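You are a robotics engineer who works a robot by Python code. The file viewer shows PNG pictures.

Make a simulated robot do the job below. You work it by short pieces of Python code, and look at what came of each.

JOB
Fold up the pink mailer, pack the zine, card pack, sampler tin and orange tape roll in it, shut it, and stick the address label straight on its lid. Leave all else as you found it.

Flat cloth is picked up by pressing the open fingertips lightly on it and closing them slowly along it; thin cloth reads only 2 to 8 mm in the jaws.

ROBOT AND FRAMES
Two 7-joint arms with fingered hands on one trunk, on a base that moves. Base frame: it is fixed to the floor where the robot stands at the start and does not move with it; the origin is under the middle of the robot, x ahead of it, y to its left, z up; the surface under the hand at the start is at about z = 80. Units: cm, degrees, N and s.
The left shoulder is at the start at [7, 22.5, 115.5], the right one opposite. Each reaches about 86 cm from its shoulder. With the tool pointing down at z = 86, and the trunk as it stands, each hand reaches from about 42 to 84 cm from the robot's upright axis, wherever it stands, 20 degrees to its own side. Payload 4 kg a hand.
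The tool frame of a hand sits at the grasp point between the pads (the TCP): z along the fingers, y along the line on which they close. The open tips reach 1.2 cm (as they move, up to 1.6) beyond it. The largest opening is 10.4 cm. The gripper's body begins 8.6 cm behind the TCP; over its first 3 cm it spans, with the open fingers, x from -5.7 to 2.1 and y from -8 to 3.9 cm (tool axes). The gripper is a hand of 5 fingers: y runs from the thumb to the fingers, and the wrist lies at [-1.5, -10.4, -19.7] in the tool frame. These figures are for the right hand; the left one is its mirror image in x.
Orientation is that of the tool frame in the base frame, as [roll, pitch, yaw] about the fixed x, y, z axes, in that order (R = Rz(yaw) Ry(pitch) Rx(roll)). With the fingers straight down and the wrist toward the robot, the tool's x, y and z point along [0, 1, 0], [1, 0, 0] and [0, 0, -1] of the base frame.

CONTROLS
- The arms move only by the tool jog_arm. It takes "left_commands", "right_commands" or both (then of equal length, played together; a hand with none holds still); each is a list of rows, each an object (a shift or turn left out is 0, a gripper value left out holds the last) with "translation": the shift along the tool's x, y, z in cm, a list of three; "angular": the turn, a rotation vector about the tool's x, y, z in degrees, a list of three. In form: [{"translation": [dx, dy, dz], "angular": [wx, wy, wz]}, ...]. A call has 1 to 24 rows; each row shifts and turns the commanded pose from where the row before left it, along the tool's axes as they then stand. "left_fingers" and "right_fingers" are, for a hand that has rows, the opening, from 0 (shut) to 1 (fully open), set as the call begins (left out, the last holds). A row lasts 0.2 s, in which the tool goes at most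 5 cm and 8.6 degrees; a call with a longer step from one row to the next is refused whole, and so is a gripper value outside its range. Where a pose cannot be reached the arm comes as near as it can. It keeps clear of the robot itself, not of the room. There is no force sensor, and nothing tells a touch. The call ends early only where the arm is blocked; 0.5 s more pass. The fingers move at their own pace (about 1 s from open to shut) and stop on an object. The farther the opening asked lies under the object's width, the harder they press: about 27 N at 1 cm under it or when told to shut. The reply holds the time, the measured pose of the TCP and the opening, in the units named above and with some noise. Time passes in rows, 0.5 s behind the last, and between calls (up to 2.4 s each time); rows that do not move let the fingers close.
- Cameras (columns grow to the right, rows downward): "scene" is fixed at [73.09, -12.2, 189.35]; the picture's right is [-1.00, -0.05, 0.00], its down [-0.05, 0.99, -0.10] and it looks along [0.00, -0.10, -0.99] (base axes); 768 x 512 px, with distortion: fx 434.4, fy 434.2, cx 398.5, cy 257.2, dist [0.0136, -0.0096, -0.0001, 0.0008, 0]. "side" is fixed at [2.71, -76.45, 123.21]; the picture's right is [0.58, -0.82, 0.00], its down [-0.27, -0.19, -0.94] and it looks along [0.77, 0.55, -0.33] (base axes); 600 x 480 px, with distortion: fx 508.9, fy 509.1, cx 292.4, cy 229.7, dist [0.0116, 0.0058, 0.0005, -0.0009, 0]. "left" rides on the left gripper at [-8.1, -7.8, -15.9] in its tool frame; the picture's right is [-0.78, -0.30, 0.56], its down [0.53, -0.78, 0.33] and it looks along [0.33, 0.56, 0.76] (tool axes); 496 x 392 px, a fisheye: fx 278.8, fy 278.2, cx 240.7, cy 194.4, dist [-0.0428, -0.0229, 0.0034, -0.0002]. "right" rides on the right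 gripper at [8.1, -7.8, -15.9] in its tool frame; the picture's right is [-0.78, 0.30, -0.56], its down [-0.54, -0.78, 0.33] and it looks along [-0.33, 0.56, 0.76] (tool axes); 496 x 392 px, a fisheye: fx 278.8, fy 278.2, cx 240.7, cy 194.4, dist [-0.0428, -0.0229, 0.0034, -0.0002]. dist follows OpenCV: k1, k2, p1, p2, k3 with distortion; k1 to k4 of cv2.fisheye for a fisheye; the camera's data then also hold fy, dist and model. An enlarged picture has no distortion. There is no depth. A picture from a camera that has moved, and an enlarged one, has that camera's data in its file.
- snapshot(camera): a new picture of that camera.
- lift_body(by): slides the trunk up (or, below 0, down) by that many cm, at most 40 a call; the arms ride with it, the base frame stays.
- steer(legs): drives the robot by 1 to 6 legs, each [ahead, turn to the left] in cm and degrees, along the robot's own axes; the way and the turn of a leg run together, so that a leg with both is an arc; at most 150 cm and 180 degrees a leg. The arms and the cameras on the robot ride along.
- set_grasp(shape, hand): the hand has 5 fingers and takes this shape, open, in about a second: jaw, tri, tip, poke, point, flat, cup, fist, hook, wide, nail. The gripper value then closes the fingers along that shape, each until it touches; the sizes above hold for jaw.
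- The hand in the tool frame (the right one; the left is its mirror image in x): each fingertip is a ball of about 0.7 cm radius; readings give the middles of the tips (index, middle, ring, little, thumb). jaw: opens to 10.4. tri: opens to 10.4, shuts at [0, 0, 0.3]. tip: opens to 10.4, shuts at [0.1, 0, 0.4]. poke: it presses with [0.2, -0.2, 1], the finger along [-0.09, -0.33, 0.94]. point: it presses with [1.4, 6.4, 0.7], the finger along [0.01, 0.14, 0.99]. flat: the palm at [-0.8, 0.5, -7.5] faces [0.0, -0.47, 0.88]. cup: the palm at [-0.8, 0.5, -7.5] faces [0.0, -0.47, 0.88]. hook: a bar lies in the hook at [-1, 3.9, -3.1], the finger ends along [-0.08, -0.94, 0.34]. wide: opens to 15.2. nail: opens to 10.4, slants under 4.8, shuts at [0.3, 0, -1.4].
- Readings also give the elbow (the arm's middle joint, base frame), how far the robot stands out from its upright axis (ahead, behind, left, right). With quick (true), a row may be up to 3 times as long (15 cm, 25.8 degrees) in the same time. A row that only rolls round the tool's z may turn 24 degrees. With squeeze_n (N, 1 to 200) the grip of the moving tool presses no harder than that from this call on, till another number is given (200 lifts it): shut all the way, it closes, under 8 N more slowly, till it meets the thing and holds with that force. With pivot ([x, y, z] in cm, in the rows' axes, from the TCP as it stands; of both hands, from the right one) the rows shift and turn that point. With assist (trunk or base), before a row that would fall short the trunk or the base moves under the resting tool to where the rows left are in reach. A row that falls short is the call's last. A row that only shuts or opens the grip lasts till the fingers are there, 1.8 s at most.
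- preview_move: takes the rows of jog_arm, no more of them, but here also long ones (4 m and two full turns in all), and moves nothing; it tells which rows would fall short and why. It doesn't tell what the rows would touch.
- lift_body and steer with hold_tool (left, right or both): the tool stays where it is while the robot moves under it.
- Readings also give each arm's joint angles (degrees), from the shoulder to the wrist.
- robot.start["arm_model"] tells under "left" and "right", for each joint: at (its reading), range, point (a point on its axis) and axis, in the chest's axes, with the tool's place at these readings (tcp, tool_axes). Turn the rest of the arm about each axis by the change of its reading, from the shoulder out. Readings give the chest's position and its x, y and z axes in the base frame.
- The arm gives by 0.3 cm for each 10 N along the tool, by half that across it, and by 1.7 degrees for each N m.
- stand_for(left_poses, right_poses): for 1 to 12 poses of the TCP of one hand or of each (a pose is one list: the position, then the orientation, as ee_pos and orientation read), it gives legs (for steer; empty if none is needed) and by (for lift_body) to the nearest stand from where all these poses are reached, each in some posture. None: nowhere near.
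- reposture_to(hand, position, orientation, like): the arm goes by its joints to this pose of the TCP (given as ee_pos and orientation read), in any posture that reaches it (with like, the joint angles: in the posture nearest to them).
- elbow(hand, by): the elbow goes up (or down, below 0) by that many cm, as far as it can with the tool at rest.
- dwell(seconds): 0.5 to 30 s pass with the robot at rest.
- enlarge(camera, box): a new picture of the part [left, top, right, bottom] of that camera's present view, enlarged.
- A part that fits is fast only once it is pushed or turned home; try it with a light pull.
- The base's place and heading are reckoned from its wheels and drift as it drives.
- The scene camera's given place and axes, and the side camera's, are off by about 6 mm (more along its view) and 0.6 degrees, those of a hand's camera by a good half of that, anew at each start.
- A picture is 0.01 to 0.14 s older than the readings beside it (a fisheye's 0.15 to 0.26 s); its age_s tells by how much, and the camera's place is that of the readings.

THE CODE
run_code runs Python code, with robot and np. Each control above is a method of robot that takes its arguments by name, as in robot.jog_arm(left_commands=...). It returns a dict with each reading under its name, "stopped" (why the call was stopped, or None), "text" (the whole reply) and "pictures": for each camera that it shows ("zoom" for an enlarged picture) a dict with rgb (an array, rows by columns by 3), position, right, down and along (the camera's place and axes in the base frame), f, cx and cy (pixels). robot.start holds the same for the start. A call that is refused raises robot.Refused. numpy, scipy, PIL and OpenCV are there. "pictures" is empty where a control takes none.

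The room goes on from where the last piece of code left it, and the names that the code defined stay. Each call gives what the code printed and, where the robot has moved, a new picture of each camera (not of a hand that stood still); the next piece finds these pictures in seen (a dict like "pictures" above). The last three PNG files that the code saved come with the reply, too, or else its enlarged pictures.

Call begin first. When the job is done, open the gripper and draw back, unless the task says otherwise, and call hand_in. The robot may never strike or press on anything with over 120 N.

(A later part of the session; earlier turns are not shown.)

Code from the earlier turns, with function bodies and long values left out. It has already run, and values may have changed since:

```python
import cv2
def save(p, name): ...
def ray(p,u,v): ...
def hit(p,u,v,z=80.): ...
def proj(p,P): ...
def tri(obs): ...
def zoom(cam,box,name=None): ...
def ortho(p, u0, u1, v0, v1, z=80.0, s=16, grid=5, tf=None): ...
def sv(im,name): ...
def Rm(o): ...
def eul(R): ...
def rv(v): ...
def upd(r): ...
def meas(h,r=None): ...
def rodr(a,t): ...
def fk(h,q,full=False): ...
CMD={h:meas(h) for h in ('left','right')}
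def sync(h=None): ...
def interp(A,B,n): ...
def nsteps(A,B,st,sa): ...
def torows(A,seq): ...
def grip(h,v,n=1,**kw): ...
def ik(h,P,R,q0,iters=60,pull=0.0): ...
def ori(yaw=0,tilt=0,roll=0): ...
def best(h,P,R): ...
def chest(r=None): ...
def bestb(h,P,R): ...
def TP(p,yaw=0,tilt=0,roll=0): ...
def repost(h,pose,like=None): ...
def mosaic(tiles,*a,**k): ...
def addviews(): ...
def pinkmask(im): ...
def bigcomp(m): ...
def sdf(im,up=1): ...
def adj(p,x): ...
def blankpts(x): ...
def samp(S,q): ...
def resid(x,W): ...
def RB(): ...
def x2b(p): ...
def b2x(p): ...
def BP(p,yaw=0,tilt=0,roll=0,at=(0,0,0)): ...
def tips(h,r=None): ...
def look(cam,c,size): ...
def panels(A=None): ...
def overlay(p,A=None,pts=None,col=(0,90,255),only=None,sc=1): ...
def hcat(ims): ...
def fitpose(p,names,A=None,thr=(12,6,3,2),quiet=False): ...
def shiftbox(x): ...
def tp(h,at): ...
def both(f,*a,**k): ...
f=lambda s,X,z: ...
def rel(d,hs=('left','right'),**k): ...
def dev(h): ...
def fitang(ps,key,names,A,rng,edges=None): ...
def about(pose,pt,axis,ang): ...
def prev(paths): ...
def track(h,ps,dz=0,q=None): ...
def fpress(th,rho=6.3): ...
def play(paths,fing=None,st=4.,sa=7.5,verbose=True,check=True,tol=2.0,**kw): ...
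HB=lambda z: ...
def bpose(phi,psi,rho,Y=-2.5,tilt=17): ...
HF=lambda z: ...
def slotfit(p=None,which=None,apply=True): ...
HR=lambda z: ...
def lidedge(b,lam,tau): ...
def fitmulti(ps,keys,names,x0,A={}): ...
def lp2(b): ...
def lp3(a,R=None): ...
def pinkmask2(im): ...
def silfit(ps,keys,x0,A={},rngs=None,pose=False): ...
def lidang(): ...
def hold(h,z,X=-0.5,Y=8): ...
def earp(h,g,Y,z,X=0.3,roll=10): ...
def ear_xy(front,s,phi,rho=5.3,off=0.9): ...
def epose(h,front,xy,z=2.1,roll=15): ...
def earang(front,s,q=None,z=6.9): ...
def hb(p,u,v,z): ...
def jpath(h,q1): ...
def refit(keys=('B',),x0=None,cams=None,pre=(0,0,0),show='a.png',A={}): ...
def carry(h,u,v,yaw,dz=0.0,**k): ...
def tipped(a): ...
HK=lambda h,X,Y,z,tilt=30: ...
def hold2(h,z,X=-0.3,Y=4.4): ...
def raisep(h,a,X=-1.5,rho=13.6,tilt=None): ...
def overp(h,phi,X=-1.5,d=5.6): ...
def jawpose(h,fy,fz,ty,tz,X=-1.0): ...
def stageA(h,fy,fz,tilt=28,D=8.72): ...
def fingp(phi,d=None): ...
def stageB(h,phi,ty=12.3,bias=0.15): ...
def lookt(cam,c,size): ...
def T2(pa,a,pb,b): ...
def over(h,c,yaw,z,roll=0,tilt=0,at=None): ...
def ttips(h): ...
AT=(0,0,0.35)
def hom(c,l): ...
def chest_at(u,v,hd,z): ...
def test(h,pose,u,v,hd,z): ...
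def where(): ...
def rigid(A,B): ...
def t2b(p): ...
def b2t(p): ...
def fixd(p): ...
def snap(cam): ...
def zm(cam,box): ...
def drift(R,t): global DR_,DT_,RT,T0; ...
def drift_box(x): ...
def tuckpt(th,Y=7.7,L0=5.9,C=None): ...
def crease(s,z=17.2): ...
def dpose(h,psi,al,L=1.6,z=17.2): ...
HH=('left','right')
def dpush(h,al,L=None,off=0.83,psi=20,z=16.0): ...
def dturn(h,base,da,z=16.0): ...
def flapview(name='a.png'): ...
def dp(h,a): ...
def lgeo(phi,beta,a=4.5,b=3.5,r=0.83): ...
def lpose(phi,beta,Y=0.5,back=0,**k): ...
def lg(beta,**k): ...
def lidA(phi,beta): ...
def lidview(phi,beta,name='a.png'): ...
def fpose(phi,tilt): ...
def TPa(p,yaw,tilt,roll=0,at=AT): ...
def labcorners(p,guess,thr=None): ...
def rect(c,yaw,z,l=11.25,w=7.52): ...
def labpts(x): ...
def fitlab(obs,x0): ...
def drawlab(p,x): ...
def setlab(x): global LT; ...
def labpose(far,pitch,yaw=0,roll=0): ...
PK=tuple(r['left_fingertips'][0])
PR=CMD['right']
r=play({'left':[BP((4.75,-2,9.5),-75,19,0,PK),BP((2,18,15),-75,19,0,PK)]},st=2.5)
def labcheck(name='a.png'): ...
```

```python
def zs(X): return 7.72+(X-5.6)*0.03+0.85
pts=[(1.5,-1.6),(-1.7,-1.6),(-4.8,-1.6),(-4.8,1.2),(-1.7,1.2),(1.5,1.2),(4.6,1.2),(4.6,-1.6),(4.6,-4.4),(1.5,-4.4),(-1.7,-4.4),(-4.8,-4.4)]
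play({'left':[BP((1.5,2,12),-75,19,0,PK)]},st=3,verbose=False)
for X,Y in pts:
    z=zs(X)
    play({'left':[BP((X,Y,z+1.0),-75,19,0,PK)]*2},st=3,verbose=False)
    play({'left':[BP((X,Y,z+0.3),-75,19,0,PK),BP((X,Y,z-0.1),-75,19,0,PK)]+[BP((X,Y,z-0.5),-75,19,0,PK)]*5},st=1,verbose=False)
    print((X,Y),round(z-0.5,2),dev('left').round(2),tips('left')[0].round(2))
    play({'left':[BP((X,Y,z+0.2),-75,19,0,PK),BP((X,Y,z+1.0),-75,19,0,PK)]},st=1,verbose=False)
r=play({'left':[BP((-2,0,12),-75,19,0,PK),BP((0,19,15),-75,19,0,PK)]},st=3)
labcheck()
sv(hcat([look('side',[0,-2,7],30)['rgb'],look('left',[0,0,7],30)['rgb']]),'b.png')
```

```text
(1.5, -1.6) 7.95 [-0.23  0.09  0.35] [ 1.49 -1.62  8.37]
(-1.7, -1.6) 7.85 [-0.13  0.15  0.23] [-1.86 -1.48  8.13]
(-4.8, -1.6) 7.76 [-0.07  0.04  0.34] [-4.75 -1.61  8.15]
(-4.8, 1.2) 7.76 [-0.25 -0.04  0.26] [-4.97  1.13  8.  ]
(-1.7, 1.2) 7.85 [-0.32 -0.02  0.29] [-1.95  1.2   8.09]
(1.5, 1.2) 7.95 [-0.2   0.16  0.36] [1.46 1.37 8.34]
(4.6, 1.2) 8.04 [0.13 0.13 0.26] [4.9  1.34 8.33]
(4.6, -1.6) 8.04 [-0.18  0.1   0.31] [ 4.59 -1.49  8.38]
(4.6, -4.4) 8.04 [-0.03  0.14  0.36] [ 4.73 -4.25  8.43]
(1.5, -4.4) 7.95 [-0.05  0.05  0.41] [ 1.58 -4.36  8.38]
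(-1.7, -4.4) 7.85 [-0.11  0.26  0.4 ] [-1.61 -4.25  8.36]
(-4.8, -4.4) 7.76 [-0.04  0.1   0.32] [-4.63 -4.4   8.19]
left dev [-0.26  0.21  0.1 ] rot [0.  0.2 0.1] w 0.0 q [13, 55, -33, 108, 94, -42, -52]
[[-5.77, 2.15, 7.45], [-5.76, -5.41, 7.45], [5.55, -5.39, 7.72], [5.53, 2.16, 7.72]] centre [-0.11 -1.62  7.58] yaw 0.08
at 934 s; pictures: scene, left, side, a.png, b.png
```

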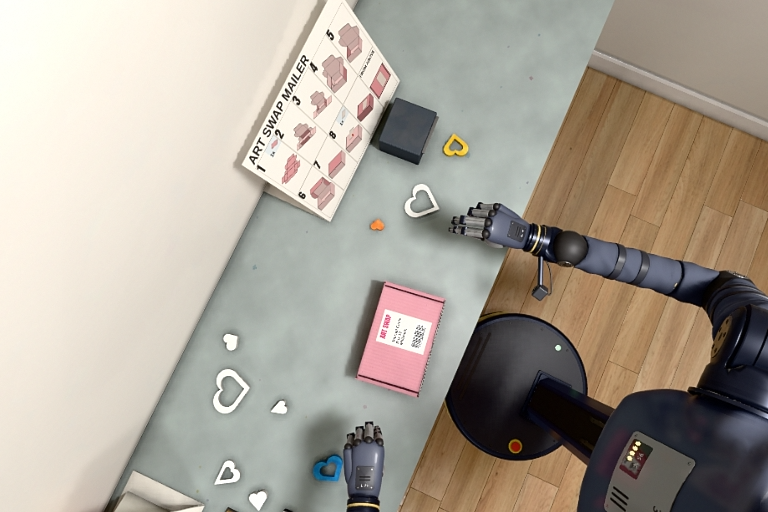

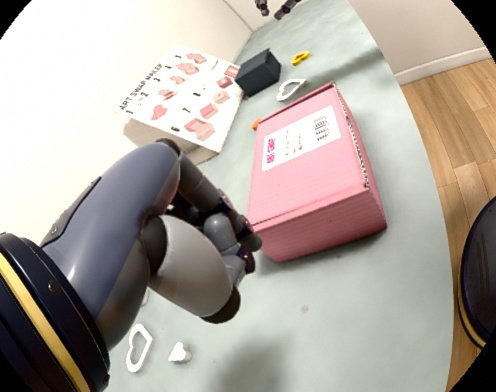

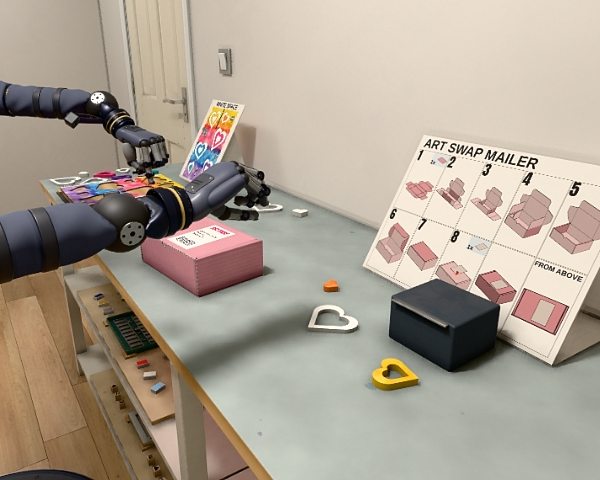

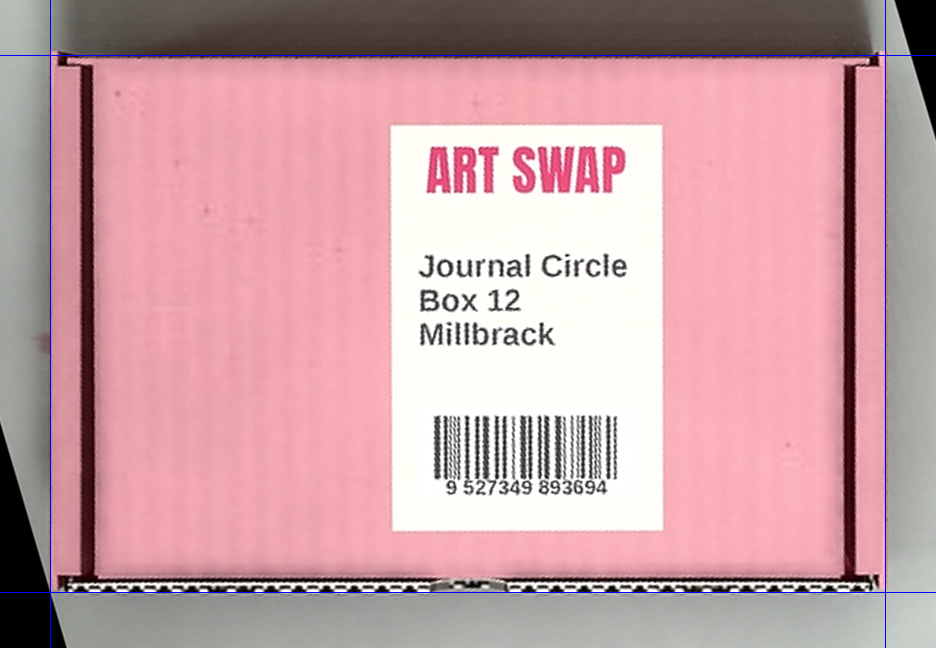

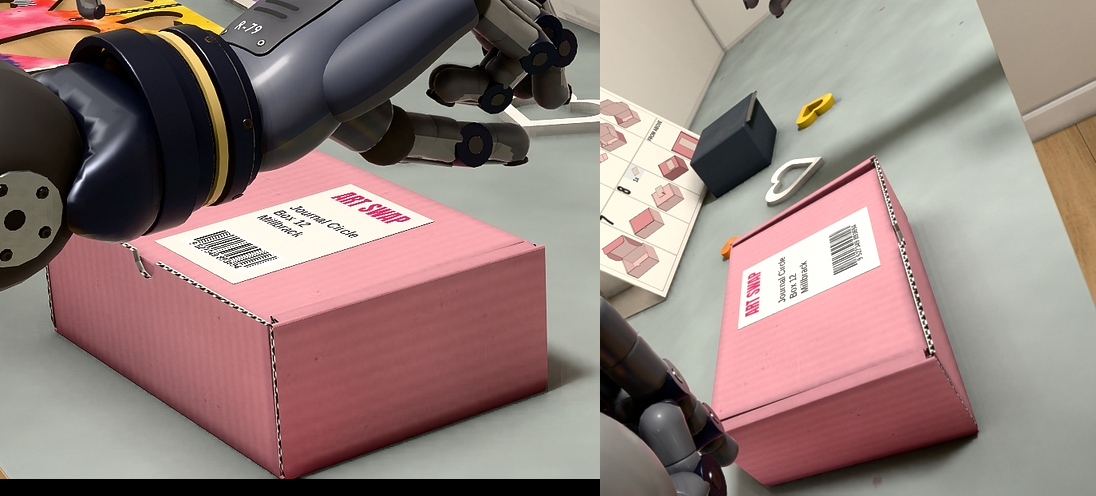

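```python
grip('right',0.0,5,squeeze_n=200)
SP=(0,0,0.35)
r=play({'right':[BP((-1,-19,12),40,42,0,SP),BP((0,-14.5,5.3),65,42,0,SP)]},st=2.5,sa=6)
print(tips('right').round(2))
t=tips('right')[[0,1,4]];dY=-12.5-t[:,1].max()
r=rel([0,dY,0],hs=('right',),st=0.5);print(tips('right').round(2))
z=zs(0)
play({'left':[BP((0,2,12),-75,19,0,PK),BP((0,-1.2,z+1),-75,19,0,PK)]},st=3,verbose=False)
play({'left':[BP((0,-1.2,z+0.2),-75,19,0,PK)]+[BP((0,-1.2,z-0.35),-75,19,0,PK)]*2},st=1);print(tips('left')[0].round(2))
play({'left':[BP((0,-1.2-d,z-0.35),-75,19,0,PK) for d in (0.2,0.4,0.6,0.8,1.0,1.2,1.4)]},st=1);print(tips('left')[0].round(2))
play({'left':[BP((0,-2.6,z+1),-75,19,0,PK),BP((0,0,12),-75,19,0,PK),BP((0,19,15),-75,19,0,PK)]},st=2.5,verbose=False)
labcheck()
```

```text
right dev [-0.   -0.05  0.04] rot [-0.1  0.5  0.1] w 0.0 q [43, 43, -86, 60, -1, 54, 48]
[[ -0.7  -13.91   5.51]
 [  0.89 -14.94   5.55]
 [  0.2  -20.06  10.24]
 [  1.14 -21.04  10.5 ]
 [ -0.13 -14.66   5.53]]
right dev [-0.04  0.14  0.08] rot [-0.1  0.4 -0.2] w 0.0 q [43, 42, -86, 62, -1, 51, 47]
[[ -0.74 -12.31   5.54]
 [  0.84 -13.34   5.59]
 [  0.13 -18.45  10.29]
 [  1.05 -19.44  10.54]
 [ -0.17 -13.06   5.56]]
left dev [0.04 0.11 0.18] rot [-0.1  0.2  0.1] w 0.0 q [24, 24, -50, 92, 61, -39, -33]
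[ 0.24 -1.19  8.34]
left dev [-0.11  0.25  0.21] rot [-0.1  0.2  0.2] w 0.0 q [24, 23, -50, 91, 59, -40, -32]
[ 0.09 -2.46  8.37]
[[-5.69, 2.45, 7.45], [-5.64, -5.1, 7.45], [5.66, -5.02, 7.72], [5.61, 2.53, 7.72]] centre [-0.01 -1.28  7.58] yaw 0.41
at 950 s; pictures: scene, right, side, a.png
```

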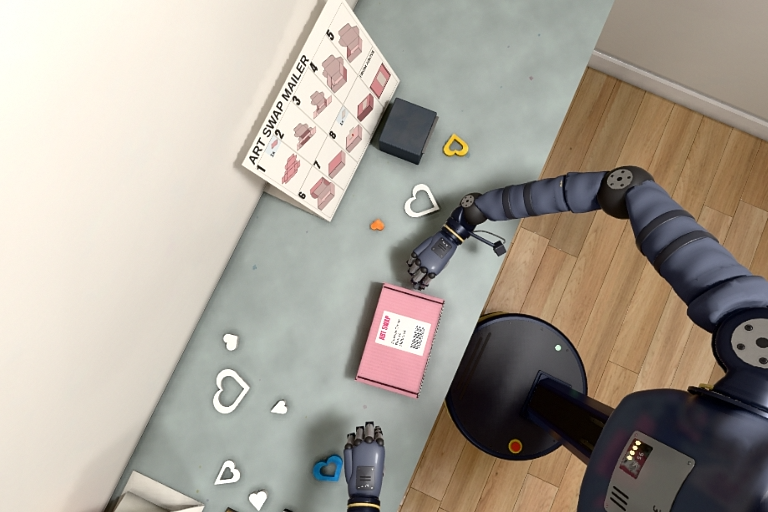

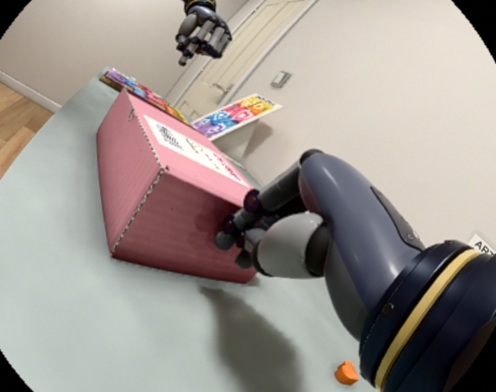

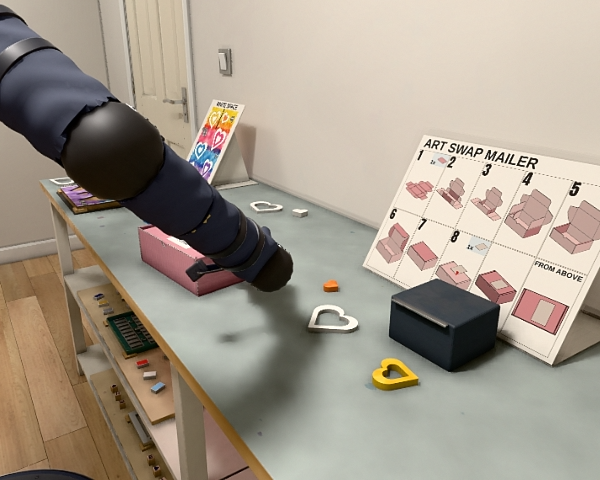

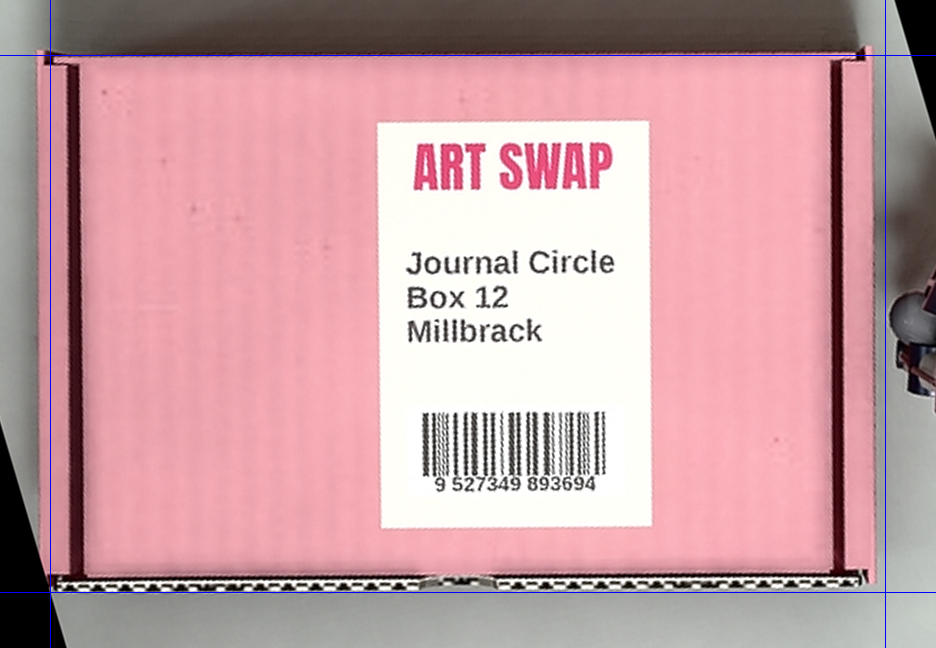

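```python
r=rel([0,-4,1],hs=('right',),st=1.5)
r=play({'right':[BP((-2,-21,14),45,40,0,SP),BP((-8,-27,24),15,25,0,SP)],'left':[BP((-2,23,20),-65,15,0,PK),BP((-6,28,24),-50,10,0,PK)]},st=3,sa=6)
r=upd(robot.set_grasp(shape='jaw',hand='left'));r=upd(robot.set_grasp(shape='jaw',hand='right'));sync()
r=play({h:[CMD[h]]*4 for h in HH},fing={'left':1.0,'right':1.0},squeeze_n=200)
r=upd(robot.dwell(seconds=20))
shiftbox([0.1,0.34,0.33]);labcheck('c.png')
s0=robot.start['pictures']['scene']['rgb'];s1=robot.snapshot(camera='scene')['pictures']['scene']['rgb']
sv(hcat([s0,s1]),'a.png')
sv(hcat([look('side',[0,-2,6],32)['rgb'],look('left',[0,0,6],32)['rgb'],look('right',[0,0,6],32)['rgb']]),'b.png')
```

```text
right dev [0.01 0.04 0.15] rot [-0.1  0.4 -0.2] w 0.0 q [44, 45, -86, 59, -1, 57, 49]
right dev [-0.11  0.15 -0.01] rot [-0.1  0.3  0. ] w 0.0 q [-33, 72, 9, 130, 35, -22, 31]
left dev [-0.11  0.1   0.12] rot [-0.3  0.2  0. ] w 0.0 q [-2, 99, -29, 136, 52, -16, 26]
left dev [0. 0. 0.] rot [0. 0. 0.] w 9.87 q [-2, 100, -29, 136, 52, -16, 26]
right dev [-0.01 -0.    0.  ] rot [0. 0. 0.] w 9.8 q [-33, 72, 9, 130, 35, -22, 30]
[[-5.78, 2.16, 7.45], [-5.77, -5.4, 7.45], [5.53, -5.39, 7.72], [5.52, 2.17, 7.72]] centre [-0.12 -1.61  7.59] yaw 0.07
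at 981 s; pictures: scene, right, left, side, c.png, a.png, b.png
```

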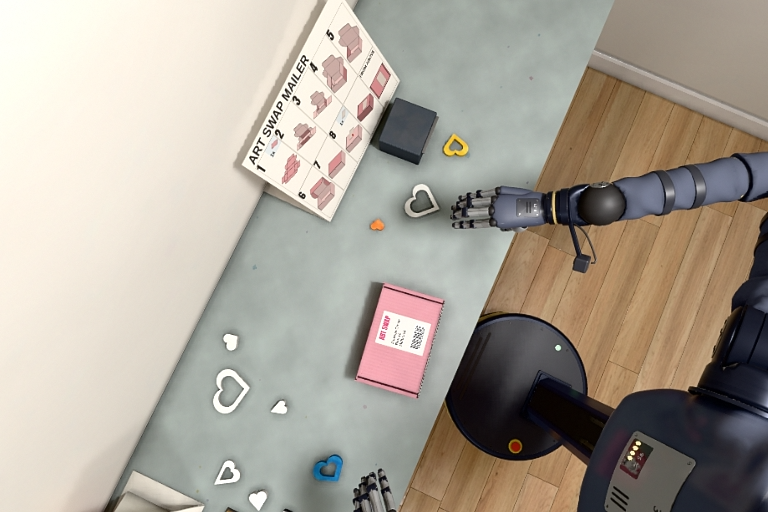

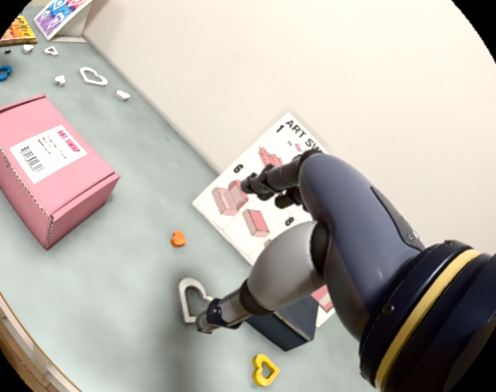

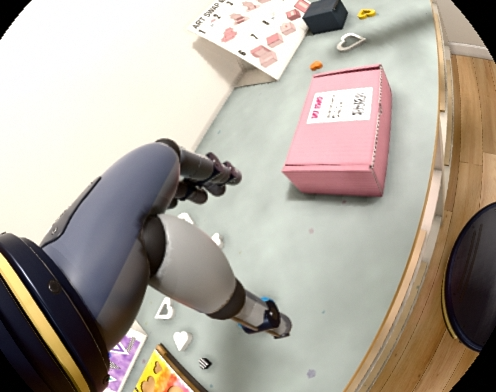

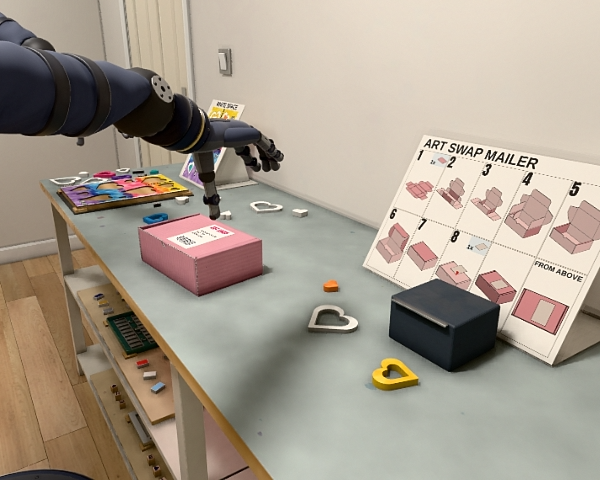

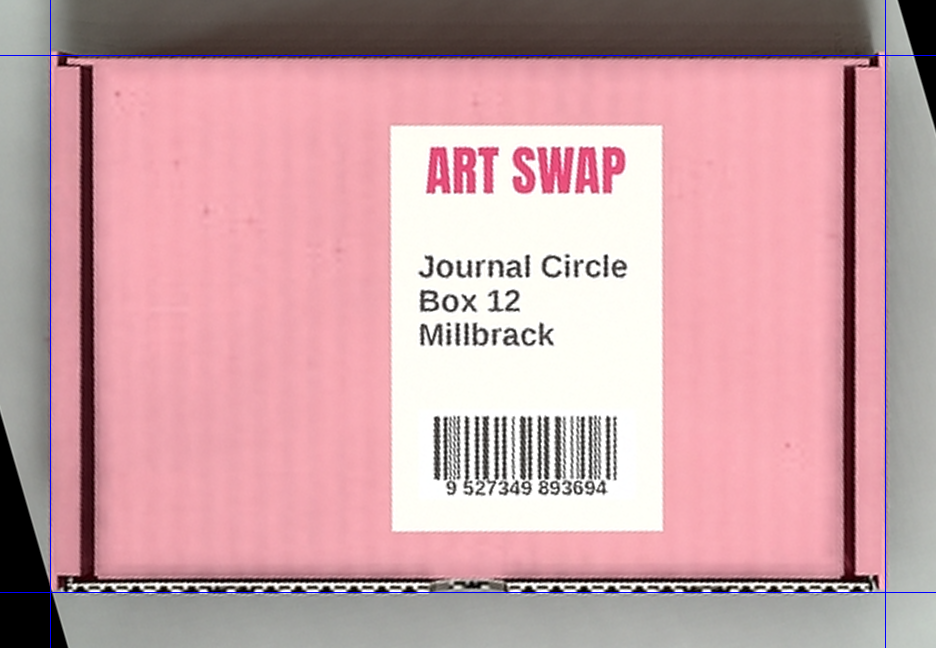

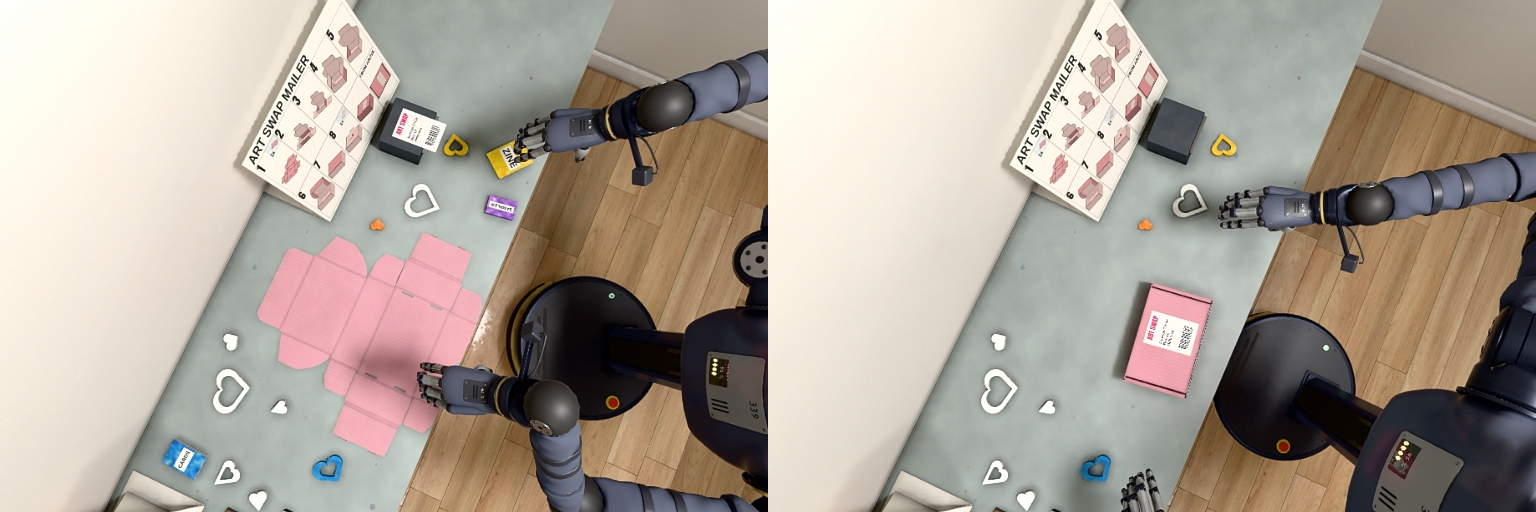

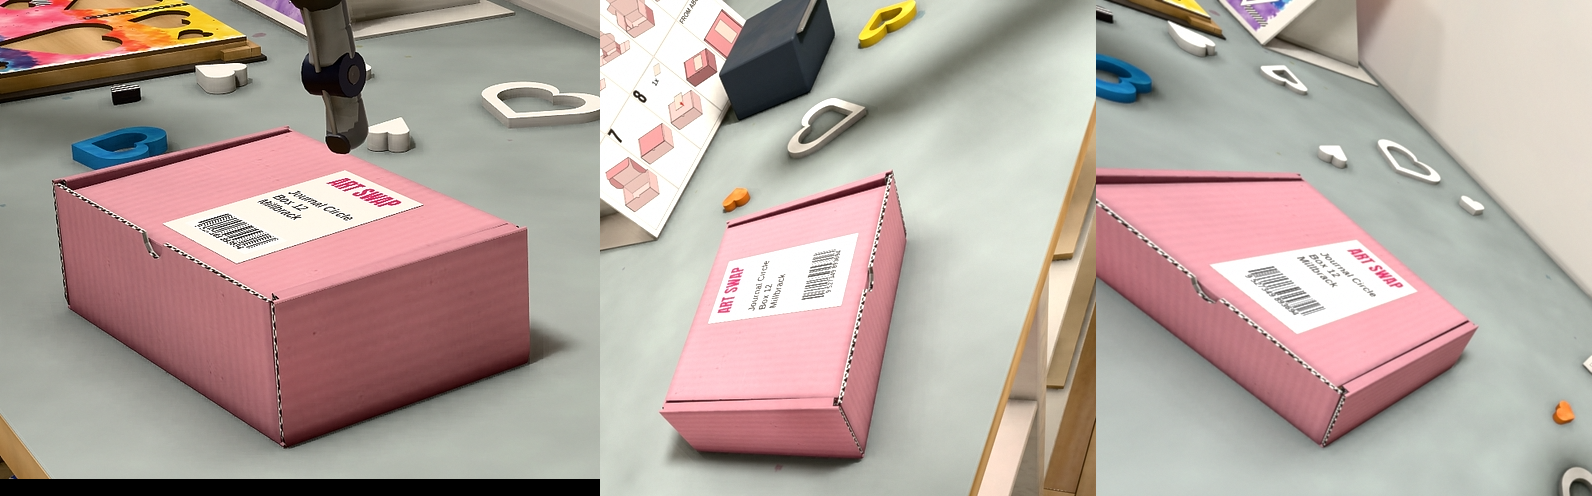

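Request:
hand_in()

```text
Handed in.
```

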